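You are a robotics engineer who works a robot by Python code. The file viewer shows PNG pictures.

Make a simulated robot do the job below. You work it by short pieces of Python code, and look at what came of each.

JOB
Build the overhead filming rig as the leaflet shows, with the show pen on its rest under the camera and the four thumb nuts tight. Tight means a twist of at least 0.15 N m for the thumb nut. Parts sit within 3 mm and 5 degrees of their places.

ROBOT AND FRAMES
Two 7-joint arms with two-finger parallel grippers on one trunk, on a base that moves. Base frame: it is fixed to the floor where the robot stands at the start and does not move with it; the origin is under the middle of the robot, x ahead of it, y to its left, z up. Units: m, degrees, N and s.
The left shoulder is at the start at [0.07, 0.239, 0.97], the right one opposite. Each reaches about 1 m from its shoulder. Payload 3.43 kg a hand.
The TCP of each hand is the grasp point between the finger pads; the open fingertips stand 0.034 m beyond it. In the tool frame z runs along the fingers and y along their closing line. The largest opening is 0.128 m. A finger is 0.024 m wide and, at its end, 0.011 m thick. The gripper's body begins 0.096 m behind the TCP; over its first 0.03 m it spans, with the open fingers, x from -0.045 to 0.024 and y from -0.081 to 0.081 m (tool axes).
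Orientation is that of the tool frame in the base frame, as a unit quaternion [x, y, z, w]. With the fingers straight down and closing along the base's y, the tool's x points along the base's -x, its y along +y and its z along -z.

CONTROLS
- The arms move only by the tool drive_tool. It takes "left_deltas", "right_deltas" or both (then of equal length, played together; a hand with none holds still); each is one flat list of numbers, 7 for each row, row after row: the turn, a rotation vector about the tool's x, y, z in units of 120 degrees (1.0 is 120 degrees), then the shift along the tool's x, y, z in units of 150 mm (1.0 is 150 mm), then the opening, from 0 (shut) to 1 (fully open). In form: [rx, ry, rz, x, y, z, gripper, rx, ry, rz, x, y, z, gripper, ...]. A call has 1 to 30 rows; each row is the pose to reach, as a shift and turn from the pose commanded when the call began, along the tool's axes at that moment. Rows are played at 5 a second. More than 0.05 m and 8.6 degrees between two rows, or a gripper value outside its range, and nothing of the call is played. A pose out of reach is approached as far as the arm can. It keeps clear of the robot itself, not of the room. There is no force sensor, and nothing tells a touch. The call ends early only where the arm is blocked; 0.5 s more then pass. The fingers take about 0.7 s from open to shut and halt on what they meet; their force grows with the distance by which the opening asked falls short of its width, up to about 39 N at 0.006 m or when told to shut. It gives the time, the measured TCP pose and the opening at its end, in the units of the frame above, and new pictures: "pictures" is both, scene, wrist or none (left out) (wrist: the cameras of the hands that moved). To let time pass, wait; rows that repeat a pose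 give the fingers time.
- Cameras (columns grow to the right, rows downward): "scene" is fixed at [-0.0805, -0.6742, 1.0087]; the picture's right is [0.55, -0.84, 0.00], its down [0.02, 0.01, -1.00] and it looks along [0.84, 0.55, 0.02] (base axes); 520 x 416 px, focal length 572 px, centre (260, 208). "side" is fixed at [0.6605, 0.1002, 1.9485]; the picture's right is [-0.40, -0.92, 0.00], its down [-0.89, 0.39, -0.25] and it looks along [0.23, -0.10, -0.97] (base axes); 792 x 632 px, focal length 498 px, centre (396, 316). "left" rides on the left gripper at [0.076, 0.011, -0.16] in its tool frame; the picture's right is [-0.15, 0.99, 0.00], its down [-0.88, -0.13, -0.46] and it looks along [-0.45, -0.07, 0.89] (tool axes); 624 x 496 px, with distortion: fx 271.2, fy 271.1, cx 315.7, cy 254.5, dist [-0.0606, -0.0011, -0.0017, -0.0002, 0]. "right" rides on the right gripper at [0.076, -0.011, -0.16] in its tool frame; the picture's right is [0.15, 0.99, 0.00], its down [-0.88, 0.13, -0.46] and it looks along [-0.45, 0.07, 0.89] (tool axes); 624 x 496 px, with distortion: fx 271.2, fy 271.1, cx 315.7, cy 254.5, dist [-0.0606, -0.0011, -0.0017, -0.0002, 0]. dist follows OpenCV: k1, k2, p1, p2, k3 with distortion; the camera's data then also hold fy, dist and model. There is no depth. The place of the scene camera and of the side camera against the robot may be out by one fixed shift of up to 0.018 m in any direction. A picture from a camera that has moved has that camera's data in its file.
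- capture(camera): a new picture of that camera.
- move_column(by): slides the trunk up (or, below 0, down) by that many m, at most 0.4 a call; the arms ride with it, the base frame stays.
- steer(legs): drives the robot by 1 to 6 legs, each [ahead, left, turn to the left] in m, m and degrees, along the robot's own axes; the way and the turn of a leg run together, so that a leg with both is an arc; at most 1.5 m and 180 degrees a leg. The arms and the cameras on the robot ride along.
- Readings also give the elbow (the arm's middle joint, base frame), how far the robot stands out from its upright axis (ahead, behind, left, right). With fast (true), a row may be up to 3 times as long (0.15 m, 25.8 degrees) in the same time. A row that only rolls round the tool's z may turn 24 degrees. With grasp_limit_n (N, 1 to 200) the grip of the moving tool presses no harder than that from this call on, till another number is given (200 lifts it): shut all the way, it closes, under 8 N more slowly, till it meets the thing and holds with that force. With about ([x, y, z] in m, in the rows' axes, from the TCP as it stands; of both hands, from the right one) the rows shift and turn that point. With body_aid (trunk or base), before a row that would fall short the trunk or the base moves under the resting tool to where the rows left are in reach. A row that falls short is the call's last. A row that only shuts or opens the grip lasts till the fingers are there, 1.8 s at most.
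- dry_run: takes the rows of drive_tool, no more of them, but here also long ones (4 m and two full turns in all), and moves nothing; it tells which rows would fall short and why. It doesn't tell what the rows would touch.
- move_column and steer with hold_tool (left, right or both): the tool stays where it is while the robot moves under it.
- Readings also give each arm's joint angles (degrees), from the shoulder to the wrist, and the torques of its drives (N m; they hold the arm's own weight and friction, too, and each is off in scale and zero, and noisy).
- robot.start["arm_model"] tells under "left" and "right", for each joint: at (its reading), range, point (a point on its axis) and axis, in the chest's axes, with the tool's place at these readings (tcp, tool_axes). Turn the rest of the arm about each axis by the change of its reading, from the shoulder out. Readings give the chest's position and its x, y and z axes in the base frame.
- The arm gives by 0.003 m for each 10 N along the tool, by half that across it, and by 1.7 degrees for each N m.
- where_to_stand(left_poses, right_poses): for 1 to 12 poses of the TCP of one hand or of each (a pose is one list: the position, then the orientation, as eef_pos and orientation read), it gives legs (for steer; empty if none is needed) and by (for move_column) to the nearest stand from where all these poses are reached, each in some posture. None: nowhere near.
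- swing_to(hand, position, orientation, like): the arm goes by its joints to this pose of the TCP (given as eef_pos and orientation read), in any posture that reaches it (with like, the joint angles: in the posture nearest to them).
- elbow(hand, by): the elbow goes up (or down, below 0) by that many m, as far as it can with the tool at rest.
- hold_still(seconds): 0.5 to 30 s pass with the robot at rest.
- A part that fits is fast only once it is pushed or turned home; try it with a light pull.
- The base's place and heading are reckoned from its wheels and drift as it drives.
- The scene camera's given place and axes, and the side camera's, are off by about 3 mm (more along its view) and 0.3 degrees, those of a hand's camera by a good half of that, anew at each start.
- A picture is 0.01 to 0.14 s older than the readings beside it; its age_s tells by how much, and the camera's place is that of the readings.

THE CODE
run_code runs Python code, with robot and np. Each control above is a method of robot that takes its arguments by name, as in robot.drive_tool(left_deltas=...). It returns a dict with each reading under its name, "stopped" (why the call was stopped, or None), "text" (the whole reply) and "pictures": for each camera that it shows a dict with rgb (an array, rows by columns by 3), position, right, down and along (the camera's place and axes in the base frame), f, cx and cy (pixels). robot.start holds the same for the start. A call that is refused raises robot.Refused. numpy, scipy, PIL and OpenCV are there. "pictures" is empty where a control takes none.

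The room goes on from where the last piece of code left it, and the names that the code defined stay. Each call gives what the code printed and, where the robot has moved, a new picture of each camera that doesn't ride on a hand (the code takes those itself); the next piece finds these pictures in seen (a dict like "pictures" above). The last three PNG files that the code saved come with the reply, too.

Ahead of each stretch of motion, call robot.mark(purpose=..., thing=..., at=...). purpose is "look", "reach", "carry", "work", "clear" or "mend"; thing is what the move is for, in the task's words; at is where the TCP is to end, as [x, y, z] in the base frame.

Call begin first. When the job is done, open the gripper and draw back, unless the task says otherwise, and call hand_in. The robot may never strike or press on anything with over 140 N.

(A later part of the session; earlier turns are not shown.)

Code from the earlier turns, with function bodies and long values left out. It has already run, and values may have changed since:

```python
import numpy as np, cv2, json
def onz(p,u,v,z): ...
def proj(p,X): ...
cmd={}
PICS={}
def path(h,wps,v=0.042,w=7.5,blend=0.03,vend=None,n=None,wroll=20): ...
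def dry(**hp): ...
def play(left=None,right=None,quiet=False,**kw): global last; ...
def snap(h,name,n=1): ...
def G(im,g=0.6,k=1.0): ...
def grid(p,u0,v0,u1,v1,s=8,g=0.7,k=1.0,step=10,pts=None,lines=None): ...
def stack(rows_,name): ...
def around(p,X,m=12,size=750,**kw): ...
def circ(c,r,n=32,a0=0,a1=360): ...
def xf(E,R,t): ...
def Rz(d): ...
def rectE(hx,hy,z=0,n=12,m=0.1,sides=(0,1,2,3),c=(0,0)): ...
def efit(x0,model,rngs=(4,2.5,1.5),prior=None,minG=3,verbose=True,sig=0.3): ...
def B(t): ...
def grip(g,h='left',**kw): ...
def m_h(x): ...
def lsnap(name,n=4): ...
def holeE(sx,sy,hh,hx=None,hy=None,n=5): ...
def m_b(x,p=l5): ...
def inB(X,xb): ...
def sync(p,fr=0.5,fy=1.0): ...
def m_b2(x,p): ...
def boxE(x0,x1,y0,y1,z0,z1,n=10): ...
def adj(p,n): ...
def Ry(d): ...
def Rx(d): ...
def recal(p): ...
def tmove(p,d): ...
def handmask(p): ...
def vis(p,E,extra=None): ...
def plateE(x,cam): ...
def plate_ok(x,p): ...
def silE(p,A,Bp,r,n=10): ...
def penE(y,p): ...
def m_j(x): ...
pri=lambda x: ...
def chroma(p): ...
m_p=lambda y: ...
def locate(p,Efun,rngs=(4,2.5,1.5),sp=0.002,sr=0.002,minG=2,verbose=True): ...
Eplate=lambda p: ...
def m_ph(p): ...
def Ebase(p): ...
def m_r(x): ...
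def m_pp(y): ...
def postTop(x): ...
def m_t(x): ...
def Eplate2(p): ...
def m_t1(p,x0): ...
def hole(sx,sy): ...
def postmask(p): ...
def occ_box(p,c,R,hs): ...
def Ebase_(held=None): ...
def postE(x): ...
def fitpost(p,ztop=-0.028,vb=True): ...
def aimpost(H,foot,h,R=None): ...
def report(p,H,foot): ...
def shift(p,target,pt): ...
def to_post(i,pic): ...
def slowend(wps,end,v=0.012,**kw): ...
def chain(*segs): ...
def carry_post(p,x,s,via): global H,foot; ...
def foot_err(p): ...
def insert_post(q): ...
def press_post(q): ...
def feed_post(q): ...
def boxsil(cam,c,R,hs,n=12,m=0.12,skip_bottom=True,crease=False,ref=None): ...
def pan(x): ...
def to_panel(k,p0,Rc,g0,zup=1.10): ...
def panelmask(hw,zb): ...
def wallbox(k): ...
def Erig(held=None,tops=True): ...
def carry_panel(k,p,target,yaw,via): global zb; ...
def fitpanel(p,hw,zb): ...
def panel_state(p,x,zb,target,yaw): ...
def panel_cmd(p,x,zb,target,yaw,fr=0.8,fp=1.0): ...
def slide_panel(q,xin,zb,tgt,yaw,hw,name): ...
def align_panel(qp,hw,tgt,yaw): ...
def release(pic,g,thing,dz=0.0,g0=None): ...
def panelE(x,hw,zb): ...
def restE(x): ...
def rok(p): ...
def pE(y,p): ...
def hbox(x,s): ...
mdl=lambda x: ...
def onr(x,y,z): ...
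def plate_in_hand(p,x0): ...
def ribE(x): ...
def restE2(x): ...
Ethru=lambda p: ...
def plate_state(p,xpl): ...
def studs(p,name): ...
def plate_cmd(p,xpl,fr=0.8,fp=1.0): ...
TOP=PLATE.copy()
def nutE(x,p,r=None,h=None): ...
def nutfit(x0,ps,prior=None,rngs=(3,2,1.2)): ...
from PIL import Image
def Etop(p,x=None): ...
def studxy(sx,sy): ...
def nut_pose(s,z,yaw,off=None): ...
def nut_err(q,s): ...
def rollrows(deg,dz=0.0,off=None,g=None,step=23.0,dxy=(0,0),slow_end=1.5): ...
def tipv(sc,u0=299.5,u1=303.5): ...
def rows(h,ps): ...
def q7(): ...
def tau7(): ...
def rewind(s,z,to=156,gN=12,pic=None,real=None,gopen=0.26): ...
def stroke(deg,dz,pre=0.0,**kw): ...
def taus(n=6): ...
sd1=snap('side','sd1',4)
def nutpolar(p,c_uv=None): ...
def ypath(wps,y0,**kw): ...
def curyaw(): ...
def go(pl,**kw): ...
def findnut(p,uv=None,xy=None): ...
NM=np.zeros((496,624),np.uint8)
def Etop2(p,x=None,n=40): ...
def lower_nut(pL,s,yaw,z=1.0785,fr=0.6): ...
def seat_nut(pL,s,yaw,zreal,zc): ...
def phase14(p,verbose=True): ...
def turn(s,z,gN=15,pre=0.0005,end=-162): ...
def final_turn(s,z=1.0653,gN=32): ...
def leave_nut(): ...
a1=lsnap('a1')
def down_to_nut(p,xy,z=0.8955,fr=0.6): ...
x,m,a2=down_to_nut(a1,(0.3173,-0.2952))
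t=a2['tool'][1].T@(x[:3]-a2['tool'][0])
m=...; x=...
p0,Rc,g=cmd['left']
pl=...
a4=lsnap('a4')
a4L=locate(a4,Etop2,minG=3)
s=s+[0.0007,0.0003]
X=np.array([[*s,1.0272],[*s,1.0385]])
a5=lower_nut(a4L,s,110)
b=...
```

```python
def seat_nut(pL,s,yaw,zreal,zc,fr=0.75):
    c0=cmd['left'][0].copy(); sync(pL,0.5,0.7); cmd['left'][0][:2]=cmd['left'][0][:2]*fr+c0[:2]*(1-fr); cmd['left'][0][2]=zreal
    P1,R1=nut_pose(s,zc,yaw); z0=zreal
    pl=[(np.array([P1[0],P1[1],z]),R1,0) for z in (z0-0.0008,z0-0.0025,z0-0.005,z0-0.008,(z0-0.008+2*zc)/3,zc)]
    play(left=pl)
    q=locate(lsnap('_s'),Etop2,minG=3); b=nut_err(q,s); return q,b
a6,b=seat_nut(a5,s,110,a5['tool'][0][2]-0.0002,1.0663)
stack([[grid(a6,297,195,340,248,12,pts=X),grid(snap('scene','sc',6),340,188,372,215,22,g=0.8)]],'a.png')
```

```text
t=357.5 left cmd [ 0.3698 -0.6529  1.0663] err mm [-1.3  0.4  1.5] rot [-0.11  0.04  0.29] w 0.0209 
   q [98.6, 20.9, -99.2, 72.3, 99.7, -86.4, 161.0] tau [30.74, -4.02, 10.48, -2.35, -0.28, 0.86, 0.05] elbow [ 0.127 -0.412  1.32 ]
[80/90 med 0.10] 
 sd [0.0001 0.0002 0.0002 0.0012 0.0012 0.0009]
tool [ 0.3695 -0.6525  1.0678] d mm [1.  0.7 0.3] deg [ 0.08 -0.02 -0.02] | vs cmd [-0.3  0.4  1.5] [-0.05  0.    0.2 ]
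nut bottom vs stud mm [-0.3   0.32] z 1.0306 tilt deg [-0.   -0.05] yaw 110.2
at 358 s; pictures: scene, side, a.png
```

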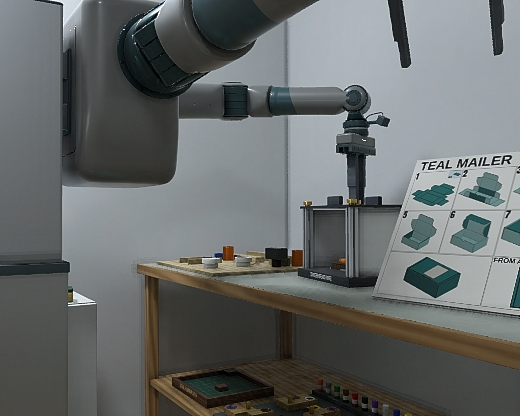

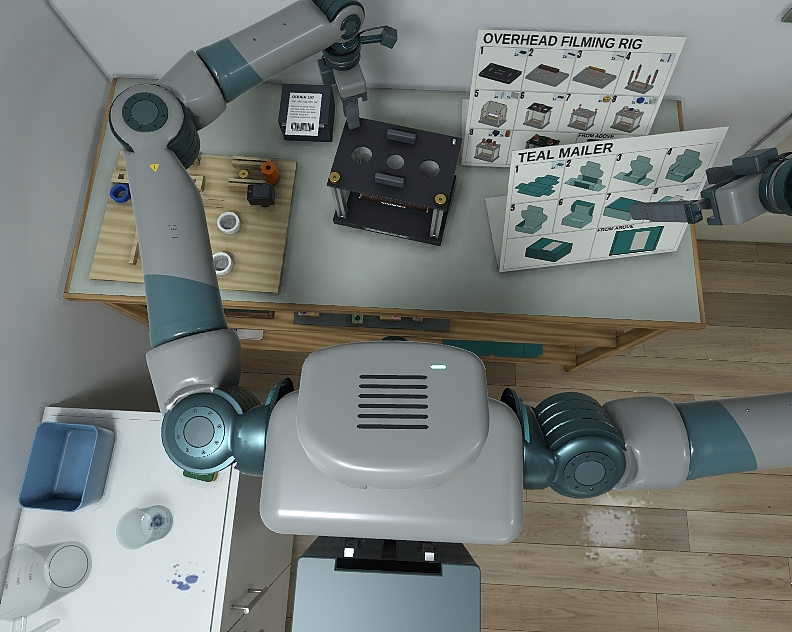

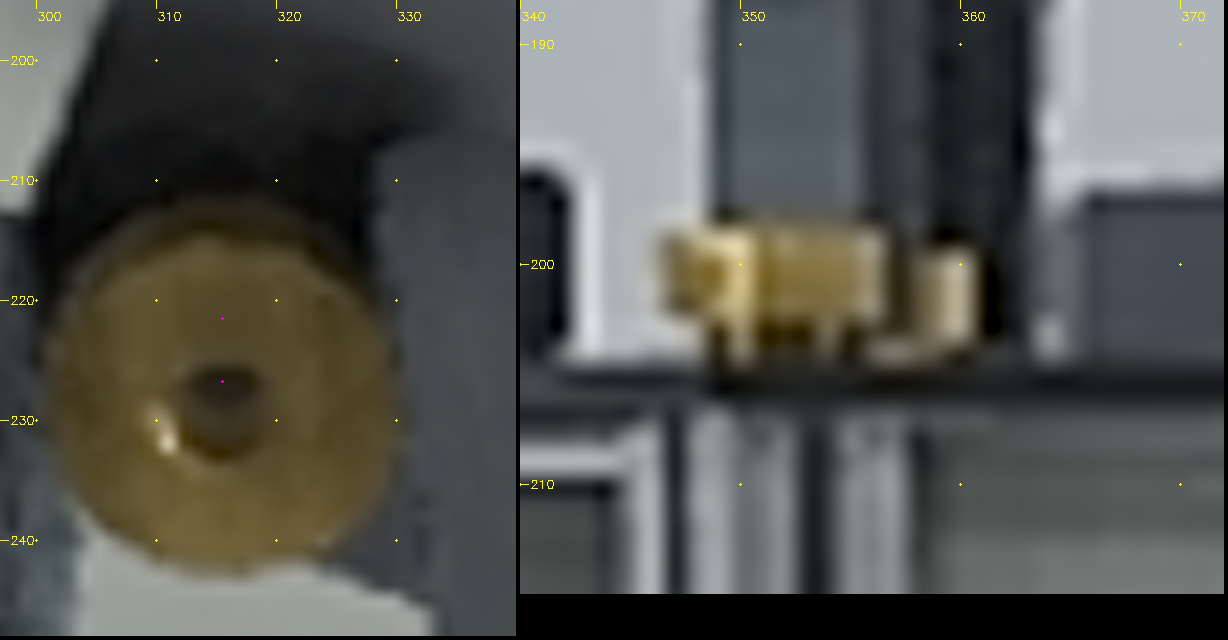

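```python
robot.mark(purpose="work",thing="thumb nut",at=B((s[0],s[1],1.064)))
play(left=rollrows(q7()+162,0.0011))
a7=locate(lsnap('a7'),Etop2,minG=3); b=nut_err(a7,s)
R_=[turn(s,1.066,pre=0.0012),turn(s,1.0655),turn(s,1.0652)]
q=locate(R_[-1][1],Etop2,minG=3)
stack([[grid(a7,297,210,335,248,10)]+[grid(r[1],297,210,335,248,10) for r in R_]],'a.png')
```

```text
t=361.3 left cmd [ 0.3701 -0.6526  1.0652] err mm [-1.1  0.4  1.7] rot [-0.11  0.12  0.48] w 0.0209 
   q [93.3, 21.4, -89.8, 72.4, 92.6, -92.0, -161.2] tau [29.81, -2.72, 9.33, -1.01, -0.25, 0.51, 0.08] elbow [ 0.131 -0.408  1.288]
[78/87 med 0.09] 
 sd [0.0001 0.0002 0.0004 0.0014 0.0011 0.0007]
tool [ 0.3703 -0.6519  1.0669] d mm [0.6 1.  0. ] deg [-0.04  0.02  0.02] | vs cmd [0.1 0.6 1.7] [-0.09  0.2   0.49]
nut bottom vs stud mm [0.01 0.57] z 1.0297 tilt deg [-0.2  -0.09] yaw 147.5
t=367.0 left cmd [ 0.3695 -0.6523  1.066 ] err mm [-1.   0.4  0.2] rot [-0.19 -0.17  0.04] w 0.0215 
   q [98.5, 21.2, -99.5, 73.0, 99.3, -85.9, 162.9] tau [33.66, -2.39, 11.57, -2.12, -0.37, 0.54, 0.11] elbow [ 0.126 -0.41   1.32 ]
t=370.8 left cmd [ 0.3695 -0.6523  1.0639] err mm [-0.7  0.3 -0.2] rot [-0.21  0.24  0.07] w 0.0212 
   q [93.4, 21.5, -90.3, 72.5, 93.0, -91.7, -161.9] tau [33.63, -1.14, 11.57, -2.15, -0.87, 0.27, 0.1] elbow [ 0.129 -0.406  1.291]
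yaw   111.7 phase in hand  16.7 in room   7.9 amp 0.090 noise 0.041 c [-0.33 -0.09] w 0.0215
yaw   146.8 phase in hand  16.6 in room  24.1 amp 0.067 noise 0.040 c [-1.13  0.2 ] w 0.0212
t=376.1 left cmd [ 0.3695 -0.6523  1.0655] err mm [-1.9  0.1  1.1] rot [-0.32  0.12  0.2 ] w 0.0212 
   q [98.0, 21.3, -98.8, 72.8, 98.9, -86.2, 162.8] tau [33.97, -0.83, 11.34, -3.86, -0.85, 0.16, 0.07] elbow [ 0.125 -0.406  1.32 ]
t=379.9 left cmd [ 0.3695 -0.6523  1.0641] err mm [-1.2  0.2  0.5] rot [-0.34  0.14 -0.03] w 0.0212 
   q [93.8, 21.6, -90.2, 72.7, 93.1, -91.8, -161.7] tau [31.83, 0.73, 10.11, -1.59, -0.62, -0.22, 0.12] elbow [ 0.13  -0.408  1.29 ]
yaw   111.7 phase in hand   6.2 in room  23.0 amp 0.042 noise 0.037 c [-0.74 -0.02] w 0.0212
yaw   146.9 phase in hand   7.1 in room  14.4 amp 0.067 noise 0.062 c [-1.33  0.24] w 0.0212
t=385.0 left cmd [ 0.3695 -0.6523  1.0652] err mm [-1.5  1.1 -0.1] rot [-0.15 -0.07  0.2 ] w 0.0212 
   q [98.1, 21.3, -98.9, 73.0, 98.9, -86.3, 163.0] tau [33.59, -2.69, 11.8, -2.56, -0.2, 0.38, 0.14] elbow [ 0.127 -0.405  1.318]
t=388.8 left cmd [ 0.3695 -0.6523  1.0638] err mm [-2.1  1.   0.6] rot [ 0.03  0.46 -0.09] w 0.021 
   q [92.8, 21.3, -89.3, 72.1, 92.3, -92.5, -162.2] tau [31.53, -1.71, 10.5, -2.33, -0.92, 0.74, 0.09] elbow [ 0.128 -0.41   1.288]
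yaw   111.7 phase in hand  25.2 in room  16.4 amp 0.067 noise 0.047 c [ 0.83 -0.04] w 0.0212
yaw   146.7 phase in hand  20.6 in room   2.5 amp 0.085 noise 0.054 c [-0.18  0.16] w 0.021
[74/84 med 0.10] 
 sd [0.0001 0.0001 0.0003 0.0015 0.0012 0.0007]
tool [ 0.3697 -0.6516  1.0642] d mm [ 1.4 -0.1  0.3] deg [-0.06  0.09 -0.05] | vs cmd [0.1 0.7 0.4] [ 0.01  0.6  -0.06]
at 389 s; pictures: scene, side, a.png
```

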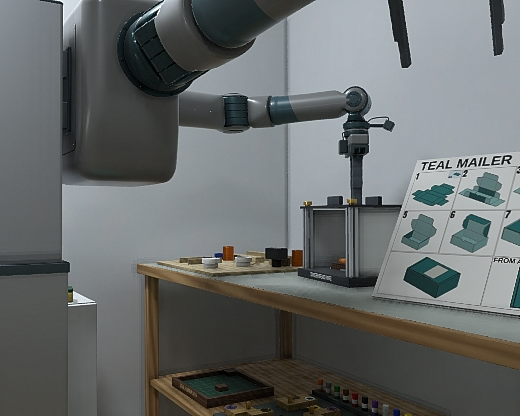

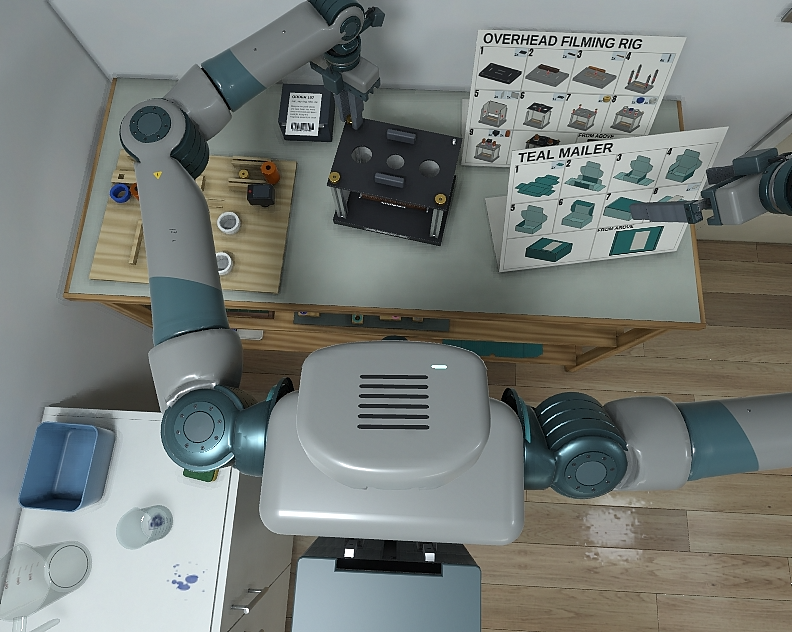

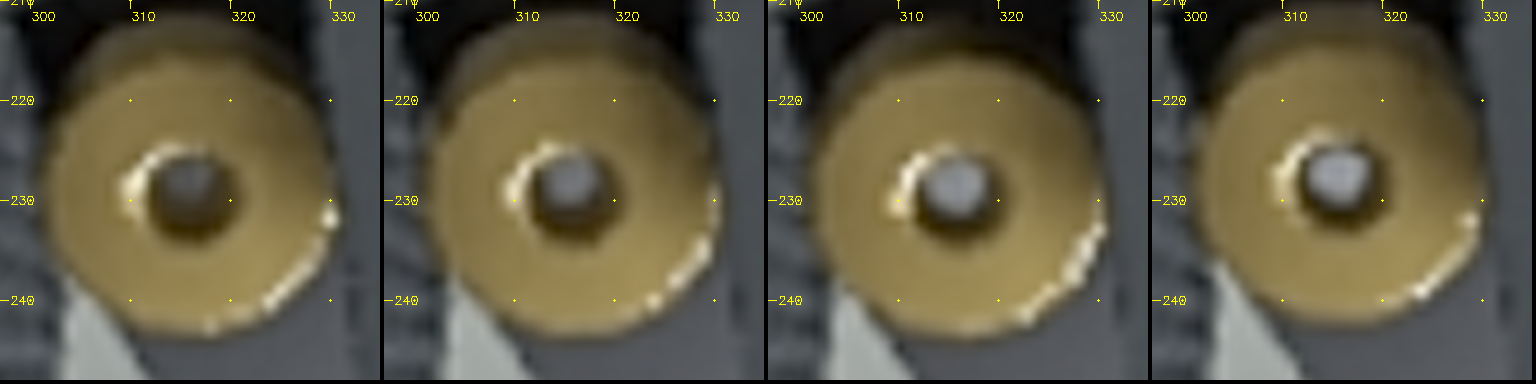

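```python
F3=final_turn(s,1.0655)
sd3=snap('side','sd3',4)
stack([[grid(p,297,210,335,248,12) for p in F3],[grid(sd1,320,105,470,255,4,step=20),grid(sd3,320,105,470,255,4,step=20)]],'a.png')
```

```text
t=393.9 left cmd [ 0.3695 -0.6523  1.0655] err mm [-2.1 -0.3 -0.1] rot [-0.08 -0.21  0.12] w 0.0207 
   q [98.0, 21.3, -98.9, 73.0, 98.8, -86.2, 162.6] tau [34.05, -0.11, 11.07, -2.8, -0.48, 0.13, 0.09] elbow [ 0.129 -0.407  1.318]
t=397.5 left cmd [ 0.3695 -0.6523  1.0647] err mm [-0.1  1.5 -1.1] rot [-0.34 -0.01  0.34] w 0.0208 
   q [93.2, 21.6, -89.6, 72.6, 92.5, -91.9, -150.6] tau [33.23, -0.02, 10.81, -1.87, -0.58, -0.16, -0.04] elbow [ 0.128 -0.405  1.287]
t=398.4 left cmd [ 0.3695 -0.6523  1.0647] err mm [-0.6  1.6 -1.1] rot [-0.22  0.13  0.67] w 0.0207 
   q [93.3, 21.5, -90.2, 72.5, 92.9, -91.6, -163.3] tau [34.78, 0.86, 10.81, -1.8, -0.55, 0.05, 0.01] elbow [ 0.132 -0.409  1.292]
yaw   111.3 phase in hand  13.6 in room   5.2 amp 0.052 noise 0.036 c [-0.17  0.1 ] w 0.0207
yaw   157.7 phase in hand  22.5 in room  19.1 amp 0.065 noise 0.021 c [-1.43  0.23] w 0.0208
yaw   144.7 phase in hand  10.3 in room  19.9 amp 0.126 noise 0.053 c [-0.74  0.31] w 0.0207
at 398 s; pictures: scene, side, a.png
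```

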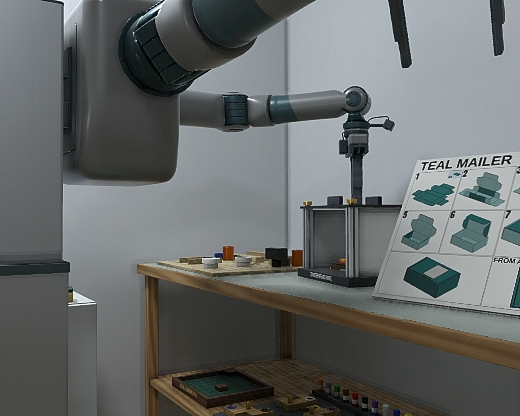

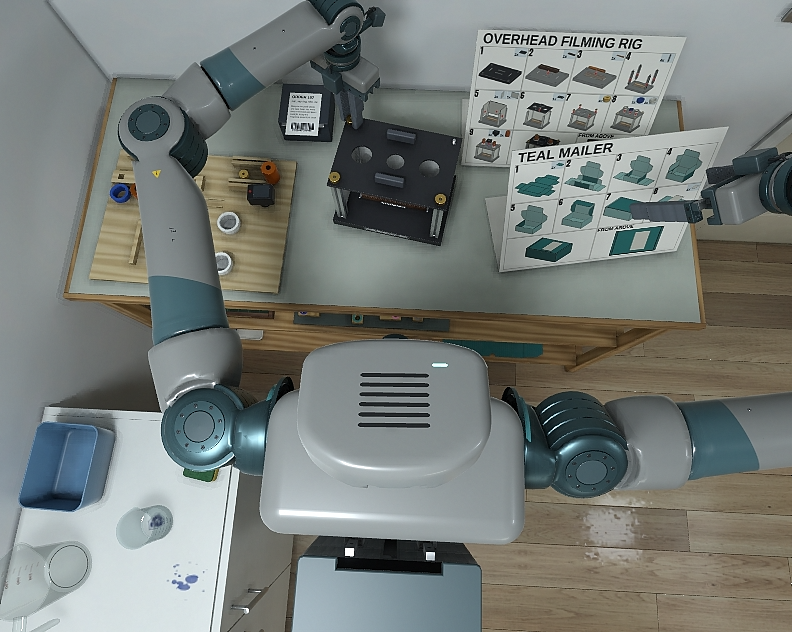

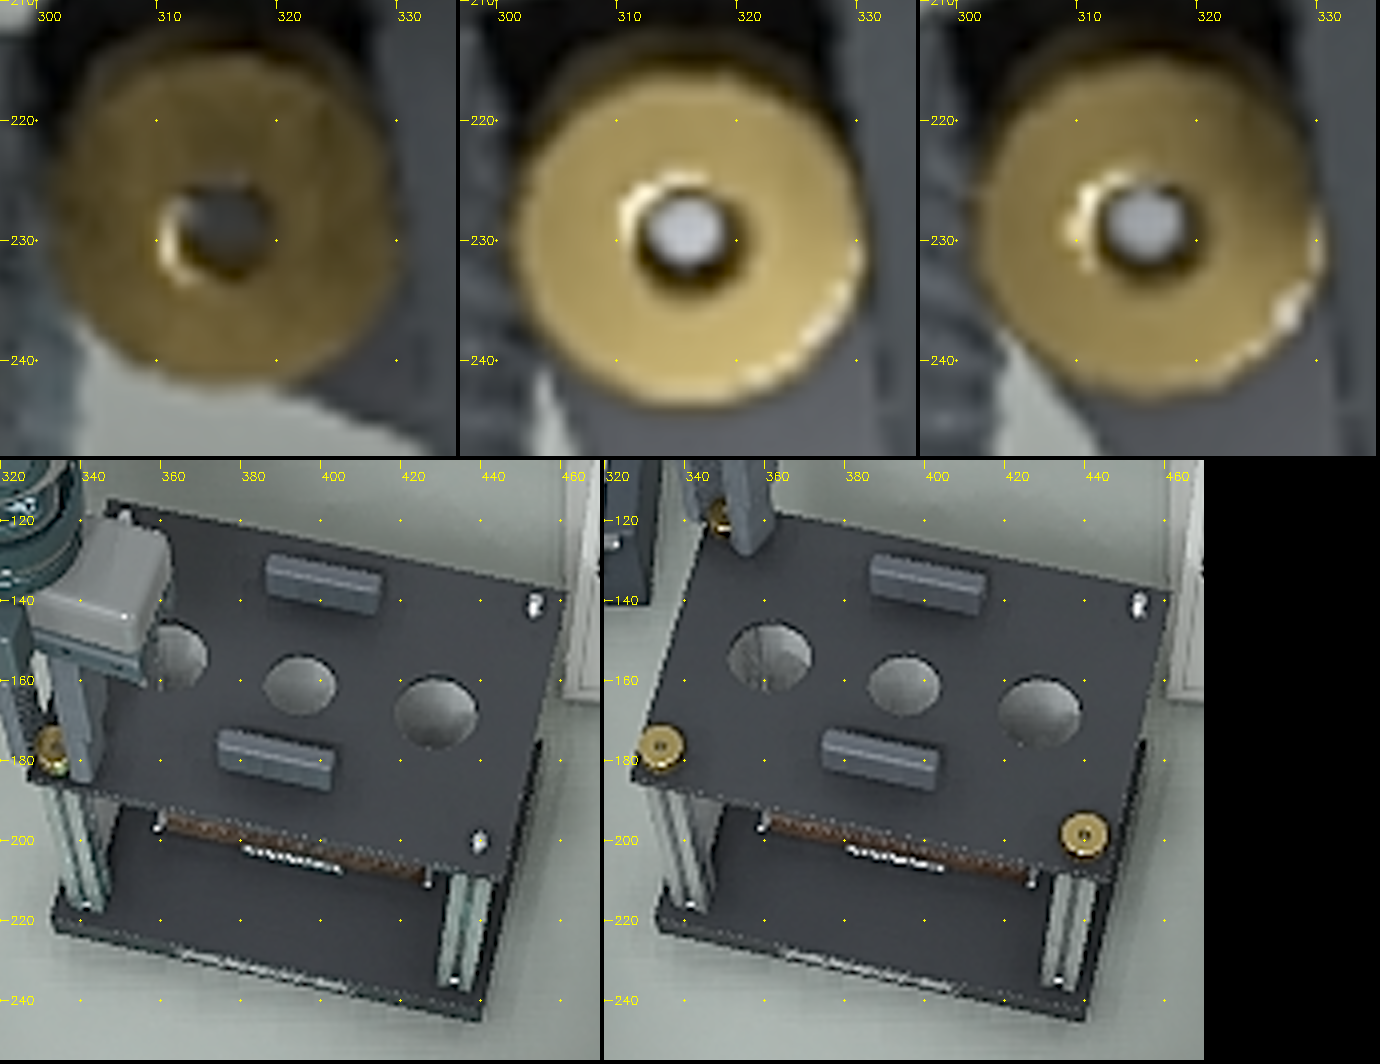

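```python
p0,y0=leave_nut(); print(y0)
NB2=np.array([0.3275,-0.378])
robot.mark(purpose="reach",thing="thumb nut",at=B((NB2[0],NB2[1],0.895)))
pl=ypath([((p0[0],p0[1],1.108),y0+15,0.26),((0.345,-0.50,1.095),y0+115,0.26),((NB2[0],NB2[1]-0.005,0.985),-8,0.26),((NB2[0],NB2[1],0.94),-2,0.26)],y0,v=0.038,w=14,blend=0.025)
print(len(pl)); dry(left=pl); play(left=pl,fast=True)
b1=lsnap('b1')
Image.fromarray(G(cv2.resize(b1['f32'],(1248,992),interpolation=cv2.INTER_CUBIC),0.8,1.0)).save('a.png')
print(proj(b1,np.array([[NB2[0],NB2[1],0.8705]])))
```

```text
-215.3
18
every row is in reach
t=403.8 left cmd [ 0.3275 -0.378   0.94  ] err mm [-0.1  1.1 -1.2] rot [-0.27  0.18  0.32] w 0.0335 
   q [86.0, 49.1, -97.2, 80.0, 89.5, -79.3, 29.5] tau [28.5, -0.32, 12.11, -0.54, -0.02, 0.07, 0.08] elbow [ 0.026 -0.228  1.237]
[314.0075 211.5838]
at 404 s; pictures: scene, side, a.png
```

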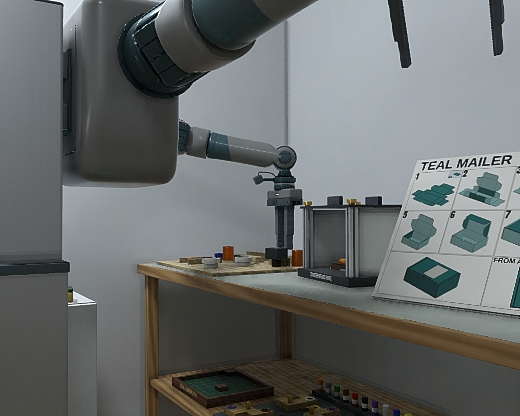

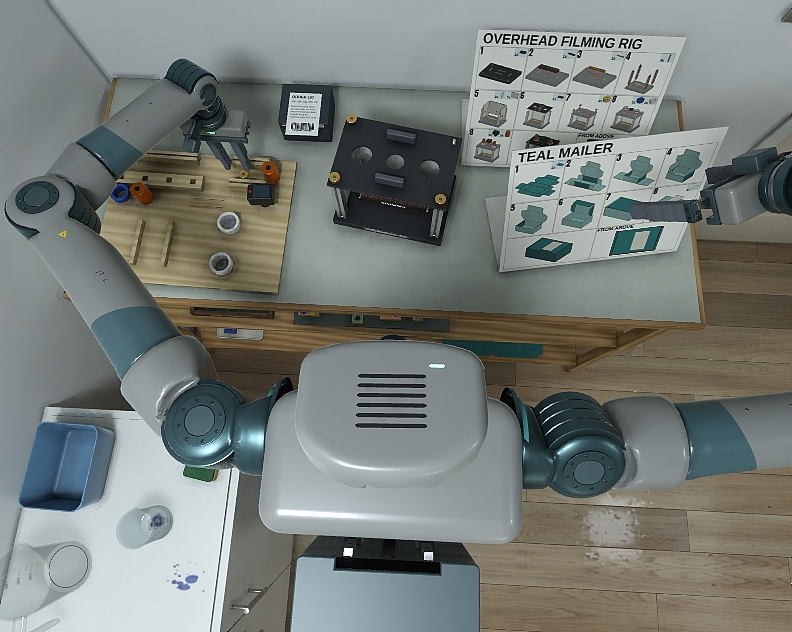

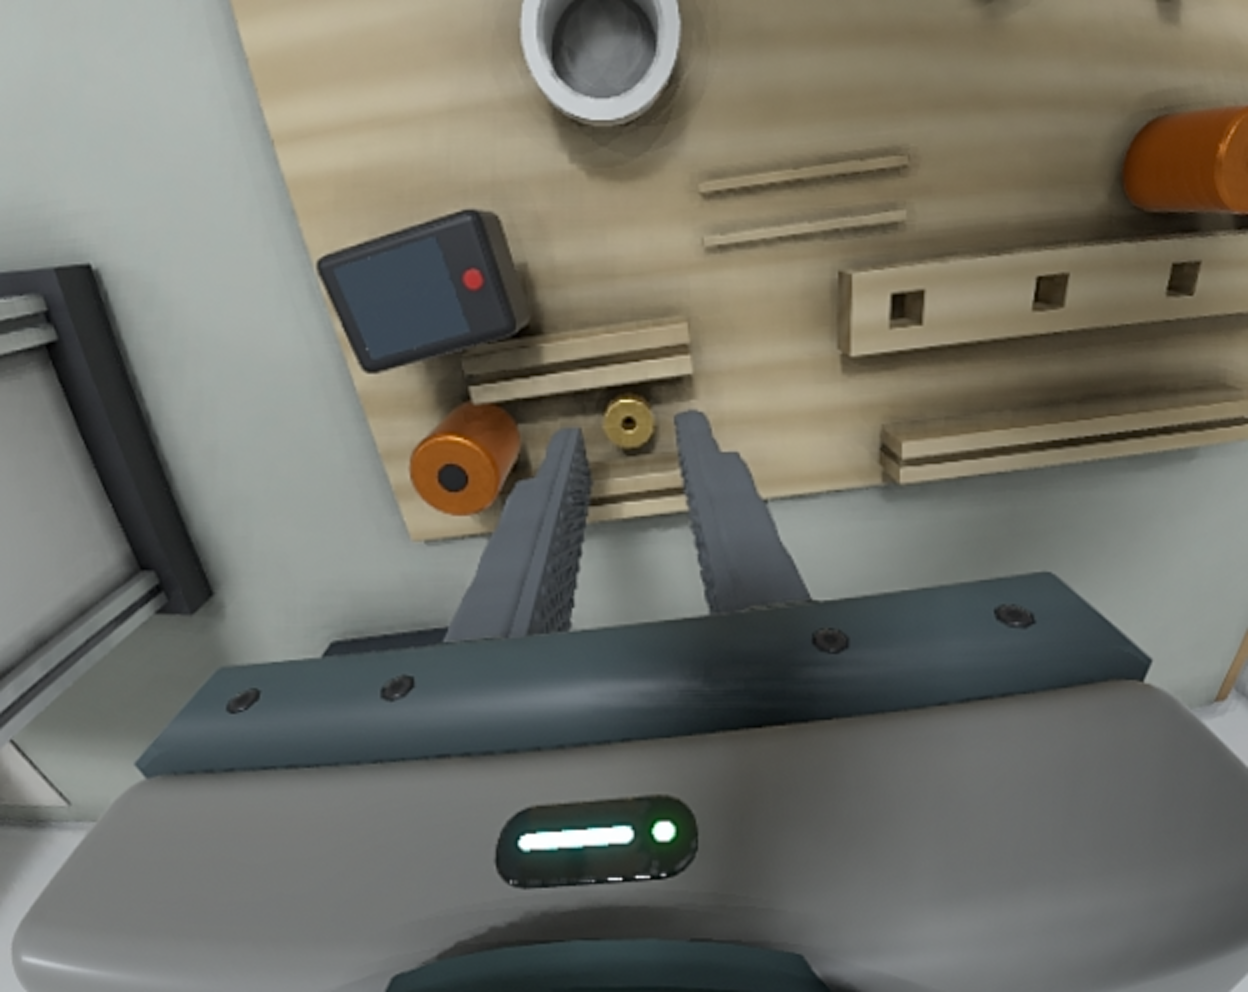

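```python
x,m=findnut(b1,(314.2,211.3))
for z in (0.872,0.878,0.884): print(z,onz(b1,314,192,z).round(4),onz(b1,314,241,z).round(4))
print(onz(b1,314,232,0.858))
stack([[grid(b1,270,150,360,270,8,pts=m[0][1][:,:3])]],'a.png')
```

```text
[17/17 med 0.12] 
 sd [0.0002 0.0001 0.0001 0.0001]
nut [ 0.3275 -0.3782  0.8705  0.0108] from pixel [ 0.3273 -0.3778  0.8705] in tool [-0.79 -1.72 67.45]
0.872 [ 0.3102 -0.3748  0.872 ] [ 0.3544 -0.3829  0.872 ]
0.878 [ 0.3088 -0.3745  0.878 ] [ 0.3517 -0.3824  0.878 ]
0.884 [ 0.3073 -0.3742  0.884 ] [ 0.3491 -0.3818  0.884 ]
[ 0.3514 -0.3825  0.858 ]
at 404 s; pictures: a.png
```

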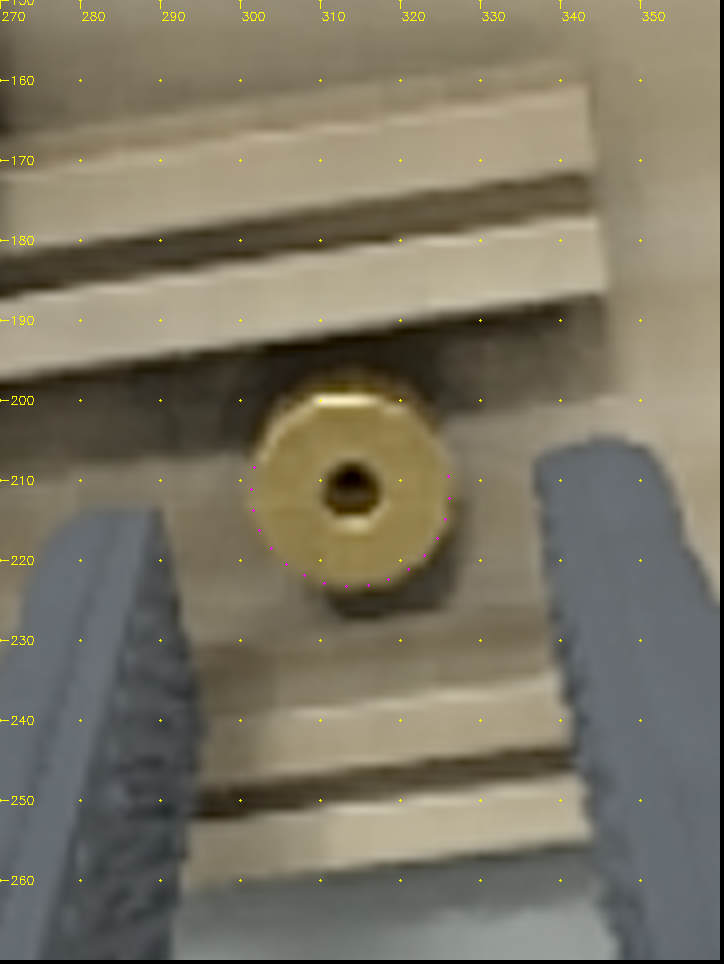

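```python
x,m,b2=down_to_nut(b1,(0.3275,-0.3781))
t=b2['tool'][1].T@(x[:3]-b2['tool'][0])
if abs(t[0])<0.0018 and abs(t[1])<0.0025 and t[2]<0.0275:
    grip(0.0,grasp_limit_n=18); b3=lsnap('b3'); x,m=findnut(b3,xy=x[:2]); phase14(b3)
    stack([[grid(b3,285,200,345,255,12)]],'a.png')
else: stack([[around(b2,m[0][1][:,:3],m=25,size=700)]],'a.png')
```

```text
t=405.4 left cmd [ 0.3275 -0.3781  0.8955] err mm [-0.8 -1.8 -0.4] rot [-0.32 -0.16  0.03] w 0.0328 
   q [82.1, 47.9, -97.9, 78.1, 87.9, -74.9, 29.2] tau [27.95, 2.26, 10.76, -0.57, -0.14, 0.21, 0.17] elbow [ 0.029 -0.239  1.223]
[17/17 med 0.09] 
 sd [0.0001 0.0001 0.0001 0.0001]
nut [ 0.3262 -0.3788  0.8705  0.0107] from pixel [ 0.3275 -0.3781  0.8705] in tool [-0.32  1.4  24.71]
t=406.8 left cmd [ 0.3275 -0.3781  0.8955] err mm [-1.2 -1.5 -0.4] rot [-0.26  0.09  0.03] w 0.0211 
   q [82.1, 47.9, -97.9, 78.0, 87.9, -75.2, 29.2] tau [28.29, 1.31, 12.13, -0.71, -0.11, 0.14, 0.07] elbow [ 0.028 -0.237  1.22 ]
[6/6 med 0.17] 
 sd [0.0002 0.0003 0.0001 0.0001]
nut [ 0.3267 -0.3799  0.8705  0.0107] from pixel [ 0.3262 -0.3788  0.8705] in tool [-0.61 -0.02 24.37]
yaw    -1.9 phase in hand  12.3 in room  14.1 amp 0.052 noise 0.060 c [-0.49 -0.07] w 0.0211
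at 407 s; pictures: scene, side, a.png
```

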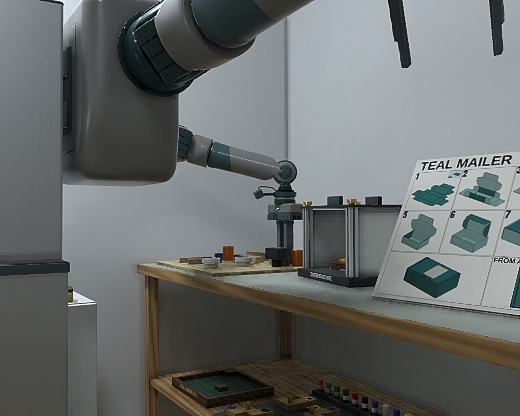

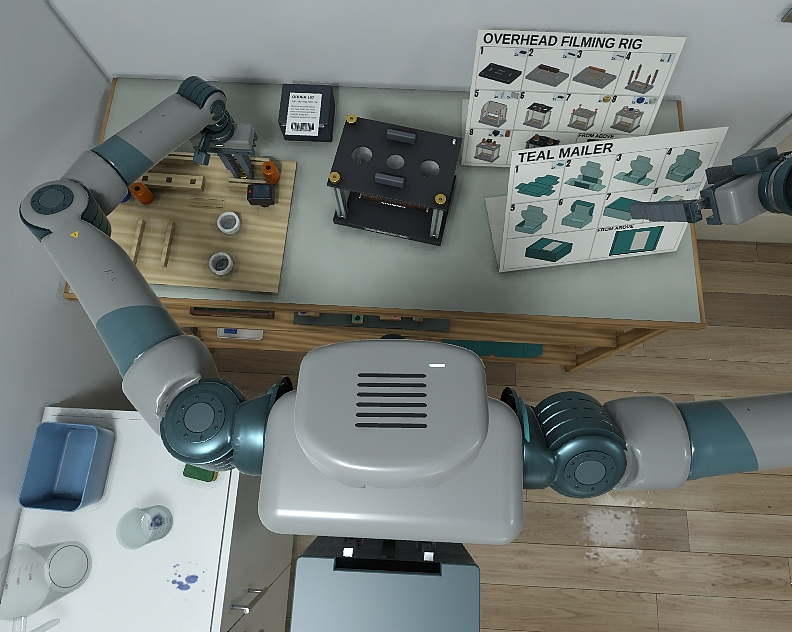

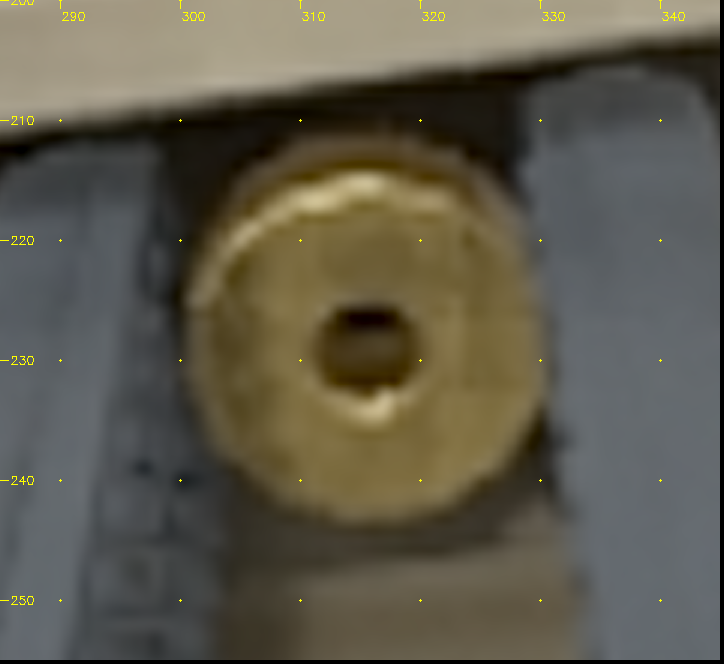

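```python
NUT=np.array([-0.0005,0.0,0.0245])
s=studxy(1,-1); print(s)
p0,Rc,g=cmd['left']
robot.mark(purpose="carry",thing="thumb nut",at=B((s[0],s[1],1.067)))
pl=ypath([(p0+[0,0,0.095],0,0),((0.327,-0.52,1.11),30,0),((s[0],s[1],1.113),98,0)],-2,v=0.043,w=8.2,blend=0.035)
print(len(pl)); dry(left=pl); go(pl)
b4=lsnap('b4'); b4L=locate(b4,Etop2,minG=3); nut_err(b4L,s); phase14(b4)
X=np.array([[*s,1.0272],[*s,1.0385]])
stack([[grid(b4L,200,100,520,330,3,pts=b4L['E'][:,:3],step=20),grid(b4L,298,176,340,246,11,pts=X)]],'a.png')
```

```text
[ 0.3278 -0.8688]
17
every row is in reach
t=410.8 left cmd [ 0.3278 -0.8688  1.113 ] err mm [-2.1 -0.4 -0.1] rot [-0.21 -0.15 -0.19] w 0.0211 
   q [101.3, -2.0, -95.8, 61.1, 102.6, -89.7, 160.6] tau [32.41, 0.26, 10.16, -3.4, -0.17, 0.24, 0.14] elbow [ 0.138 -0.582  1.344]
[55/60 med 0.11] 
 sd [0.0002 0.0002 0.0004 0.0019 0.0019 0.001 ]
tool [ 0.3264 -0.8696  1.1139] d mm [0.5 0.6 1.5] deg [ 0.02  0.03 -0.14] | vs cmd [-1.3 -0.8  0.9] [-0.11 -0.23 -0.23]
nut bottom vs stud mm [-1.27 -0.4 ] z 1.0774 tilt deg [ 0.23 -0.11] yaw 97.8
yaw    98.0 phase in hand  16.5 in room  21.4 amp 0.033 noise 0.073 c [ 0.54 -0.01] w 0.0211
at 411 s; pictures: scene, side, a.png
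```

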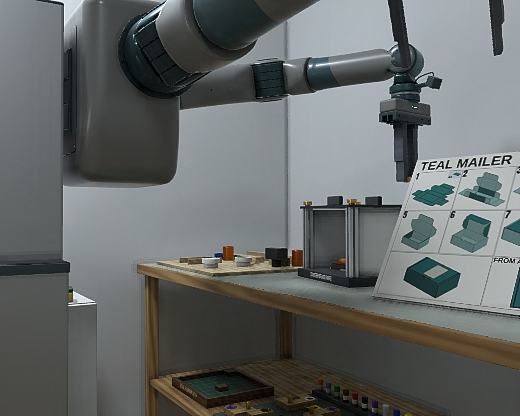

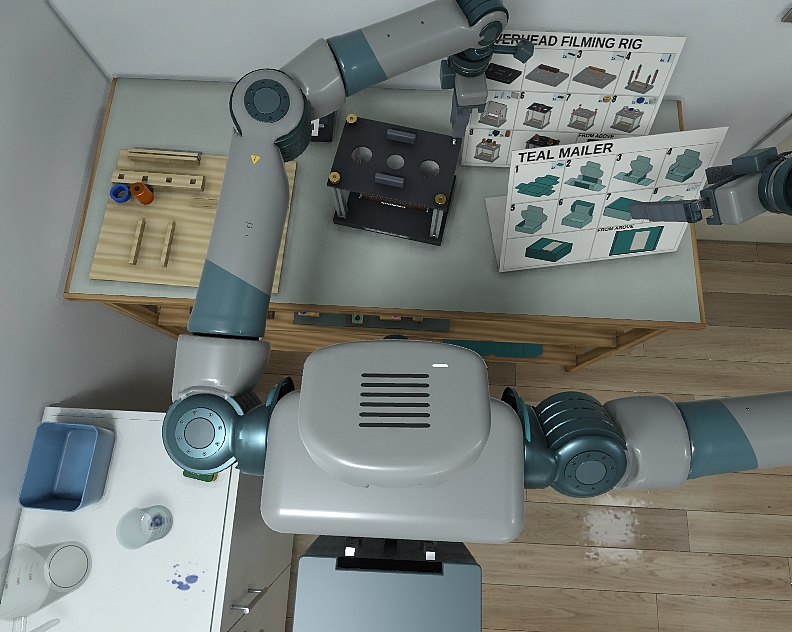

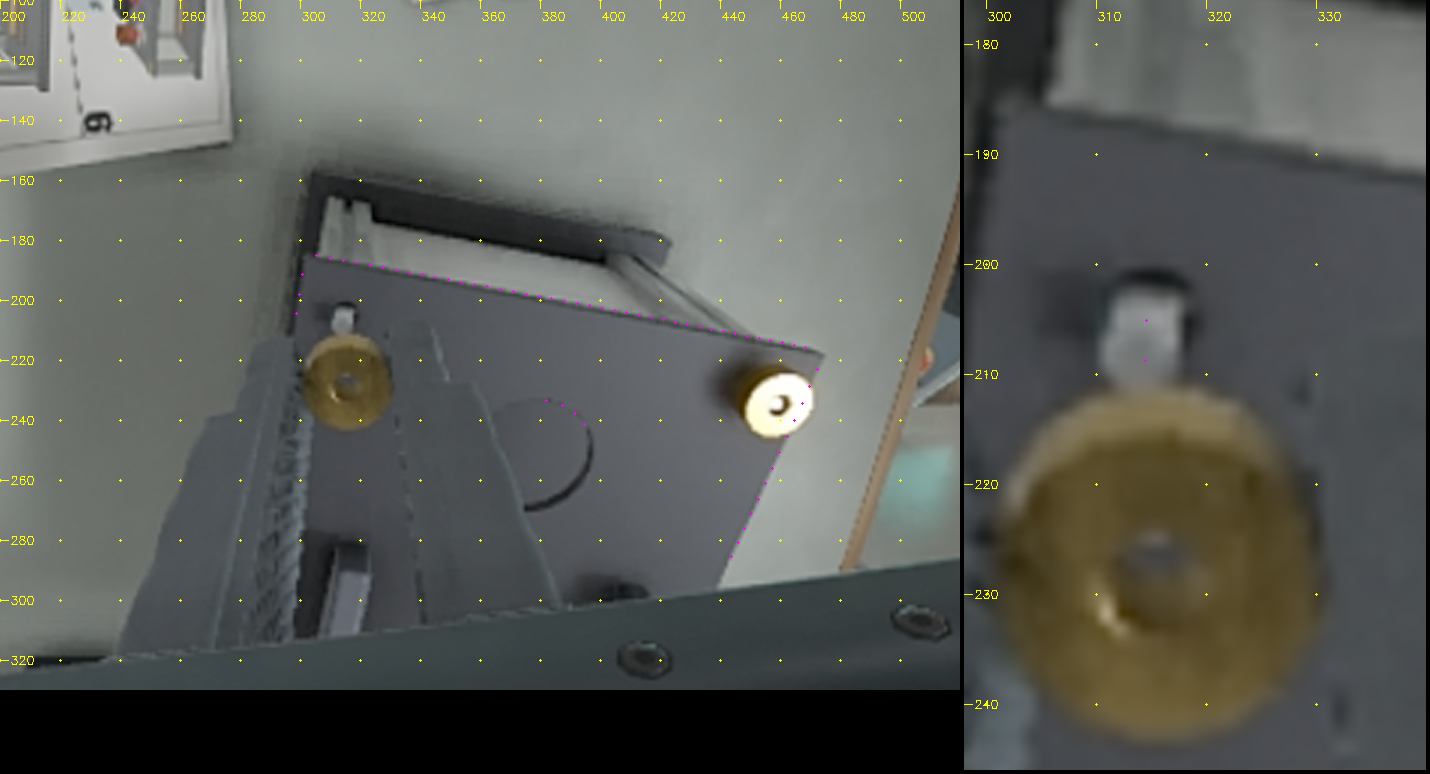

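```python
for z in (1.10,1.15,1.2): P_=onz(sd3,477,30,z); print(P_.round(3),np.linalg.norm(P_[:2]-s).round(3))
s=s+[0.0003,0.0]; X=np.array([[*s,1.0272],[*s,1.0385]])
b5=lower_nut(b4L,s,98,z=1.0778)
b=nut_err(b5,s)
if np.linalg.norm(b[:2]-s)<0.002:
    b6,b=seat_nut(b5,s,98,b5['tool'][0][2]-0.0005,1.0655)
    stack([[grid(b6,297,195,340,248,12,pts=X),grid(snap('scene','sc',6),385,188,417,215,22,g=0.8)]],'a.png')
```

```text
[ 0.54 -0.9   1.1 ] 0.215
[ 0.491 -0.892  1.15 ] 0.165
[ 0.441 -0.885  1.2  ] 0.115
t=413.0 left cmd [ 0.3282 -0.8693  1.0778] err mm [-1.6 -0.1 -0.2] rot [-0.01 -0.26  0.13] w 0.0211 
   q [98.4, -1.9, -96.7, 61.8, 100.5, -87.6, 161.5] tau [33.58, 1.68, 9.94, -1.99, -0.09, 0.3, 0.23] elbow [ 0.143 -0.578  1.325]
[43/47 med 0.17] 
 sd [0.0003 0.0002 0.0005 0.002  0.0019 0.0011]
tool [ 0.3258 -0.8689  1.0747] d mm [-0.3  1.7 -2.7] deg [ 0.01 -0.01 -0.04] | vs cmd [-2.4  0.3 -3.1] [ 0.04 -0.15  0.16]
nut bottom vs stud mm [-2.27  0.37] z 1.0382 tilt deg [0.15 0.04] yaw 98.2
nut bottom vs stud mm [-2.27  0.37] z 1.0382 tilt deg [0.15 0.04] yaw 98.2
at 413 s; pictures: scene, side
```

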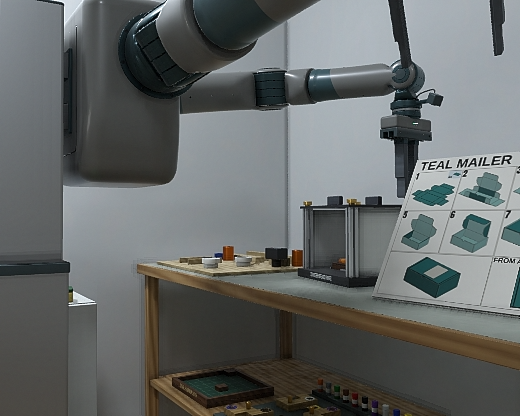

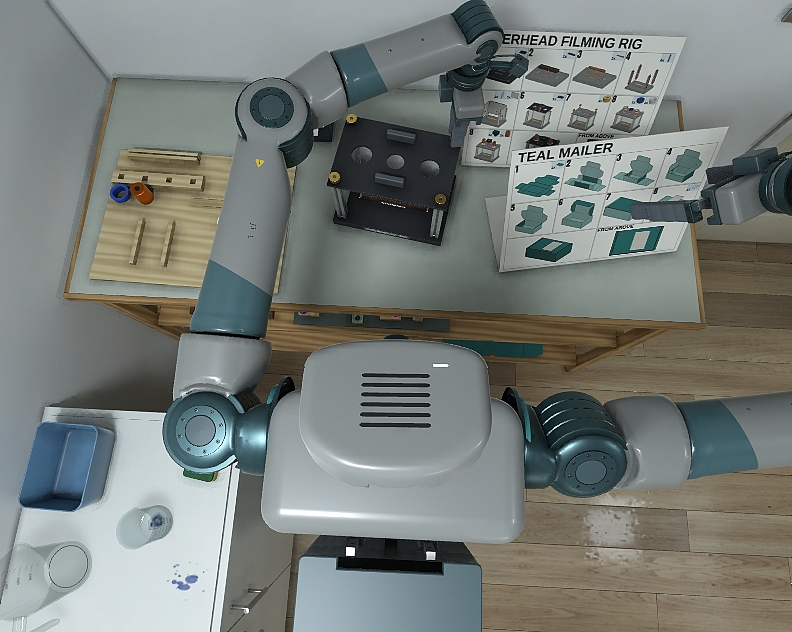

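```python
def nutmask(p):
    M=NM.copy()
    for sx,sy in ((-1,1),(-1,-1),(1,1),(1,-1)):
        c=studxy(sx,sy); P_=np.vstack([circ((c[0],c[1],z),0.0135,16)[:,:3] for z in(1.027,1.040)])
        if (((P_-p['position'])@p['along'])>0.05).all():
            uv=proj(p,P_)
            if np.abs(uv).max()<2000: cv2.fillConvexPoly(M,cv2.convexHull(uv.astype(np.int32)),1)
    return M
def Etop2(p,x=None,n=60,M=None):
    x=TOP if x is None else x; R_=Rz(x[3]); c=np.array(x[:3])
    E=xf(rectE(x[4],x[5],0,n,0.01),R_,c); nrm=np.cross(E[:,3:],[0,0,1]); f=((p['position']-E[:,:3])*nrm).sum(1)
    E[f>0,2]-=0.006
    H=xf(np.vstack([circ((0,x[9],0),x[6],24),circ((0,-x[9],0),x[6],24),circ((0,0,0),x[7],24)]),R_,c)
    f=((p['position']-H[:,:3])*np.cross(H[:,3:],[0,0,1])).sum(1)
    E=np.vstack([E,H[f>0]]); return E[vis(p,E,nutmask(p) if M is None else M)]
b5r=PICS['_l']; b5=locate(b5r,Etop2,minG=3); nut_err(b5,s)
stack([[grid(b5,280,170,520,330,4,pts=b5['E'][:,:3],step=20),grid(b5,288,176,340,246,9,pts=np.vstack([X,b5['E'][:,:3]]))],[grid(snap('scene','sc',6),385,185,417,212,22,g=0.8)]],'a.png')
```

```text
[60/63 med 0.11] 
 sd [0.0003 0.0002 0.0005 0.002  0.0019 0.0009]
tool [ 0.3259 -0.8689  1.0747] d mm [-0.3  1.7 -2.8] deg [ 0.01 -0.01 -0.05] | vs cmd [-2.3  0.4 -3.1] [ 0.04 -0.15  0.15]
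nut bottom vs stud mm [-2.22  0.38] z 1.0382 tilt deg [0.15 0.04] yaw 98.2
at 413 s; pictures: a.png
```

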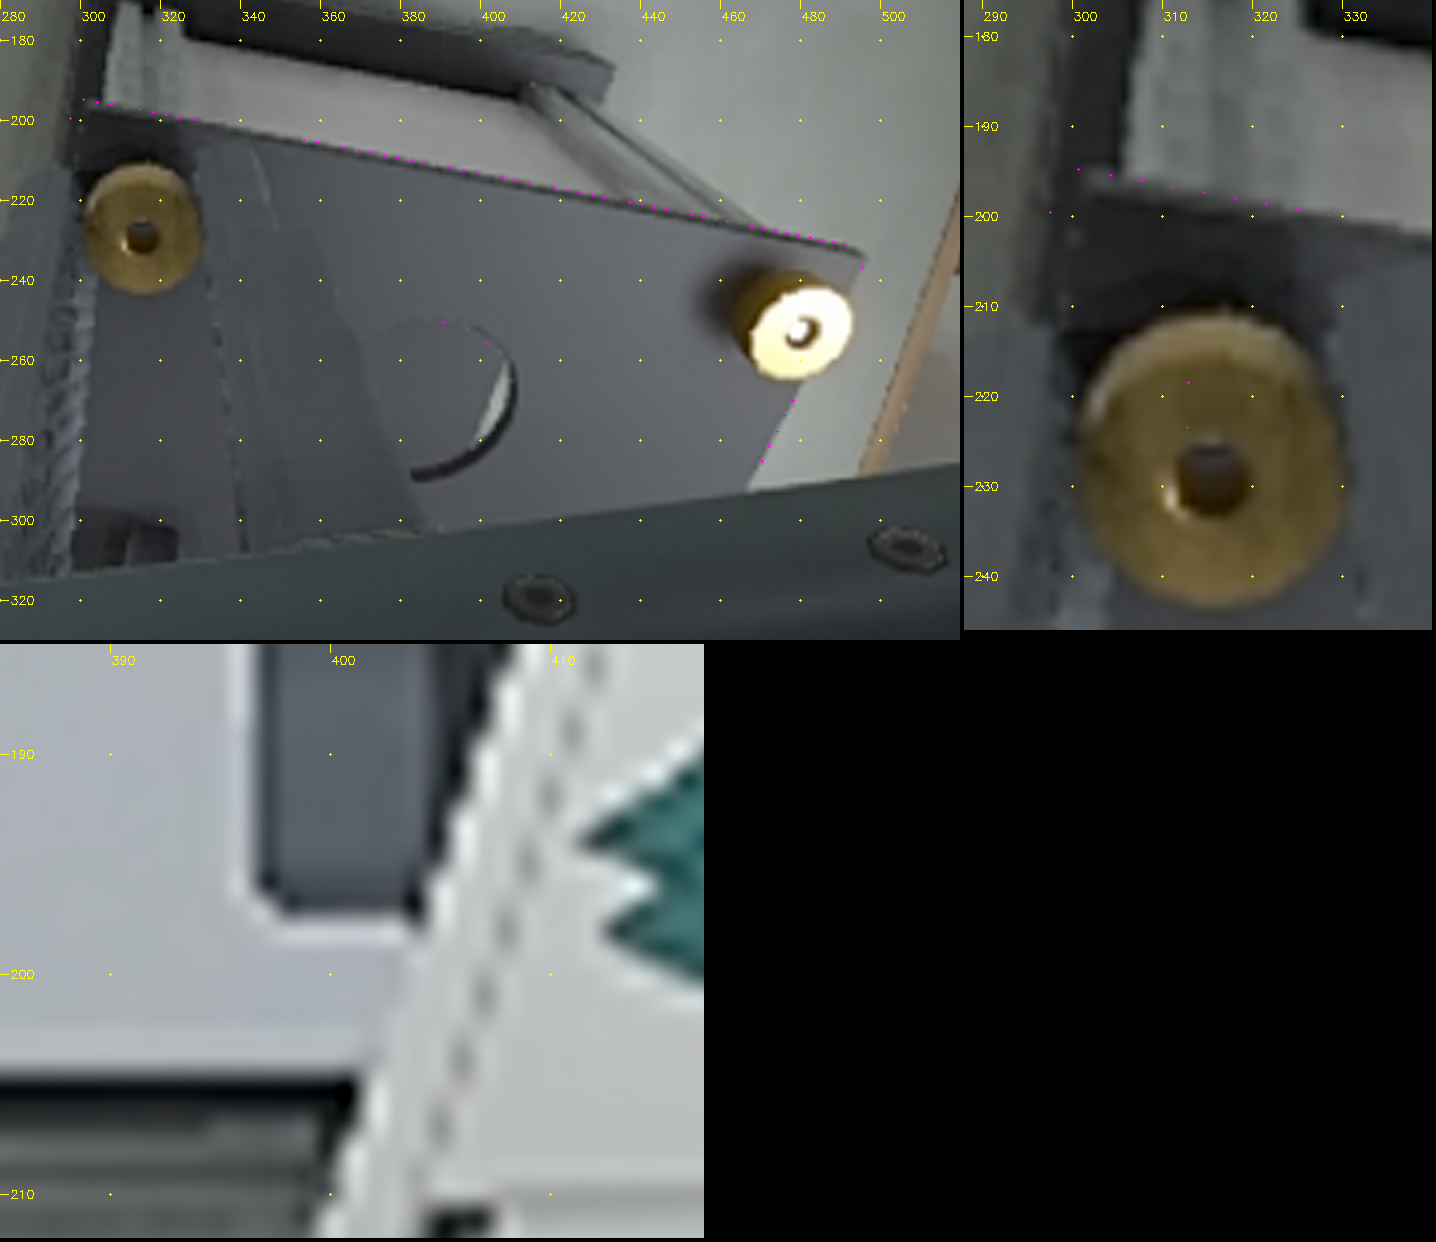

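```python
sFR=studxy(-1,-1)
xFR,mm=nutfit([sFR[0],sFR[1],1.0388,0.0107],[b4L],prior=lambda x:np.r_[(x[2]-1.0388)/0.0002]); print(xFR,sFR)
def E3(p):
    E=Etop2(p); uv=proj(p,E[:,:3]); E=E[uv[:,0]>304]
    N=circ(xFR[:3],xFR[3],28); f=((p['position']-N[:,:3])*np.cross(N[:,3:],[0,0,1])).sum(1)
    return np.vstack([E,N[(f<0.01)&vis(p,N,NM)]])
def locz(p,Efun,z,sz=0.0006,rngs=(3,2,1.2),minG=3):
    E=Efun(p); dz=z-p['tool'][0][2]
    d=efit(np.r_[0,0,dz,0,0,0],lambda d:[(tmove(p,d),E)],rngs=rngs,prior=lambda d:np.r_[d[:2]/0.002,(d[2]-dz)/sz,d[3:]/0.002],minG=minG)
    q=tmove(p,d); q['E']=E; print('tool',q['tool'][0],'d mm',(d[:3]*1000).round(1),'deg',np.degrees(d[3:]).round(2)); return q
b5=locz(b5r,E3,b5r['tool'][0][2]+0.001); nut_err(b5,s)
cc=np.array([(Rz(TOP[3])@np.array([0.085,-0.1251,0])+TOP[:3]),(Rz(TOP[3])@np.array([0.085,-0.115,0])+TOP[:3])])
stack([[grid(b5,455,225,505,295,9,pts=b5['E'][:,:3],step=20),grid(b5,288,176,340,246,9,pts=np.vstack([X,cc,b5['E'][:,:3]]),g=0.5)]],'a.png')
```

```text
[15/15 med 0.06] 
 sd [0.0002 0.0002 0.0002 0.0001]
[ 0.1901 -0.8421  1.0388  0.0105] [ 0.1903 -0.8427]
[74/76 med 0.12] 
 sd [0.0004 0.0002 0.0005 0.0019 0.0018 0.0009]
tool [ 0.3284 -0.8705  1.0784] d mm [2.2 0.1 1. ] deg [-0.01 -0.03 -0.06]
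nut bottom vs stud mm [ 0.32 -1.18] z 1.0419 tilt deg [0.16 0.02] yaw 98.1
at 413 s; pictures: a.png
```

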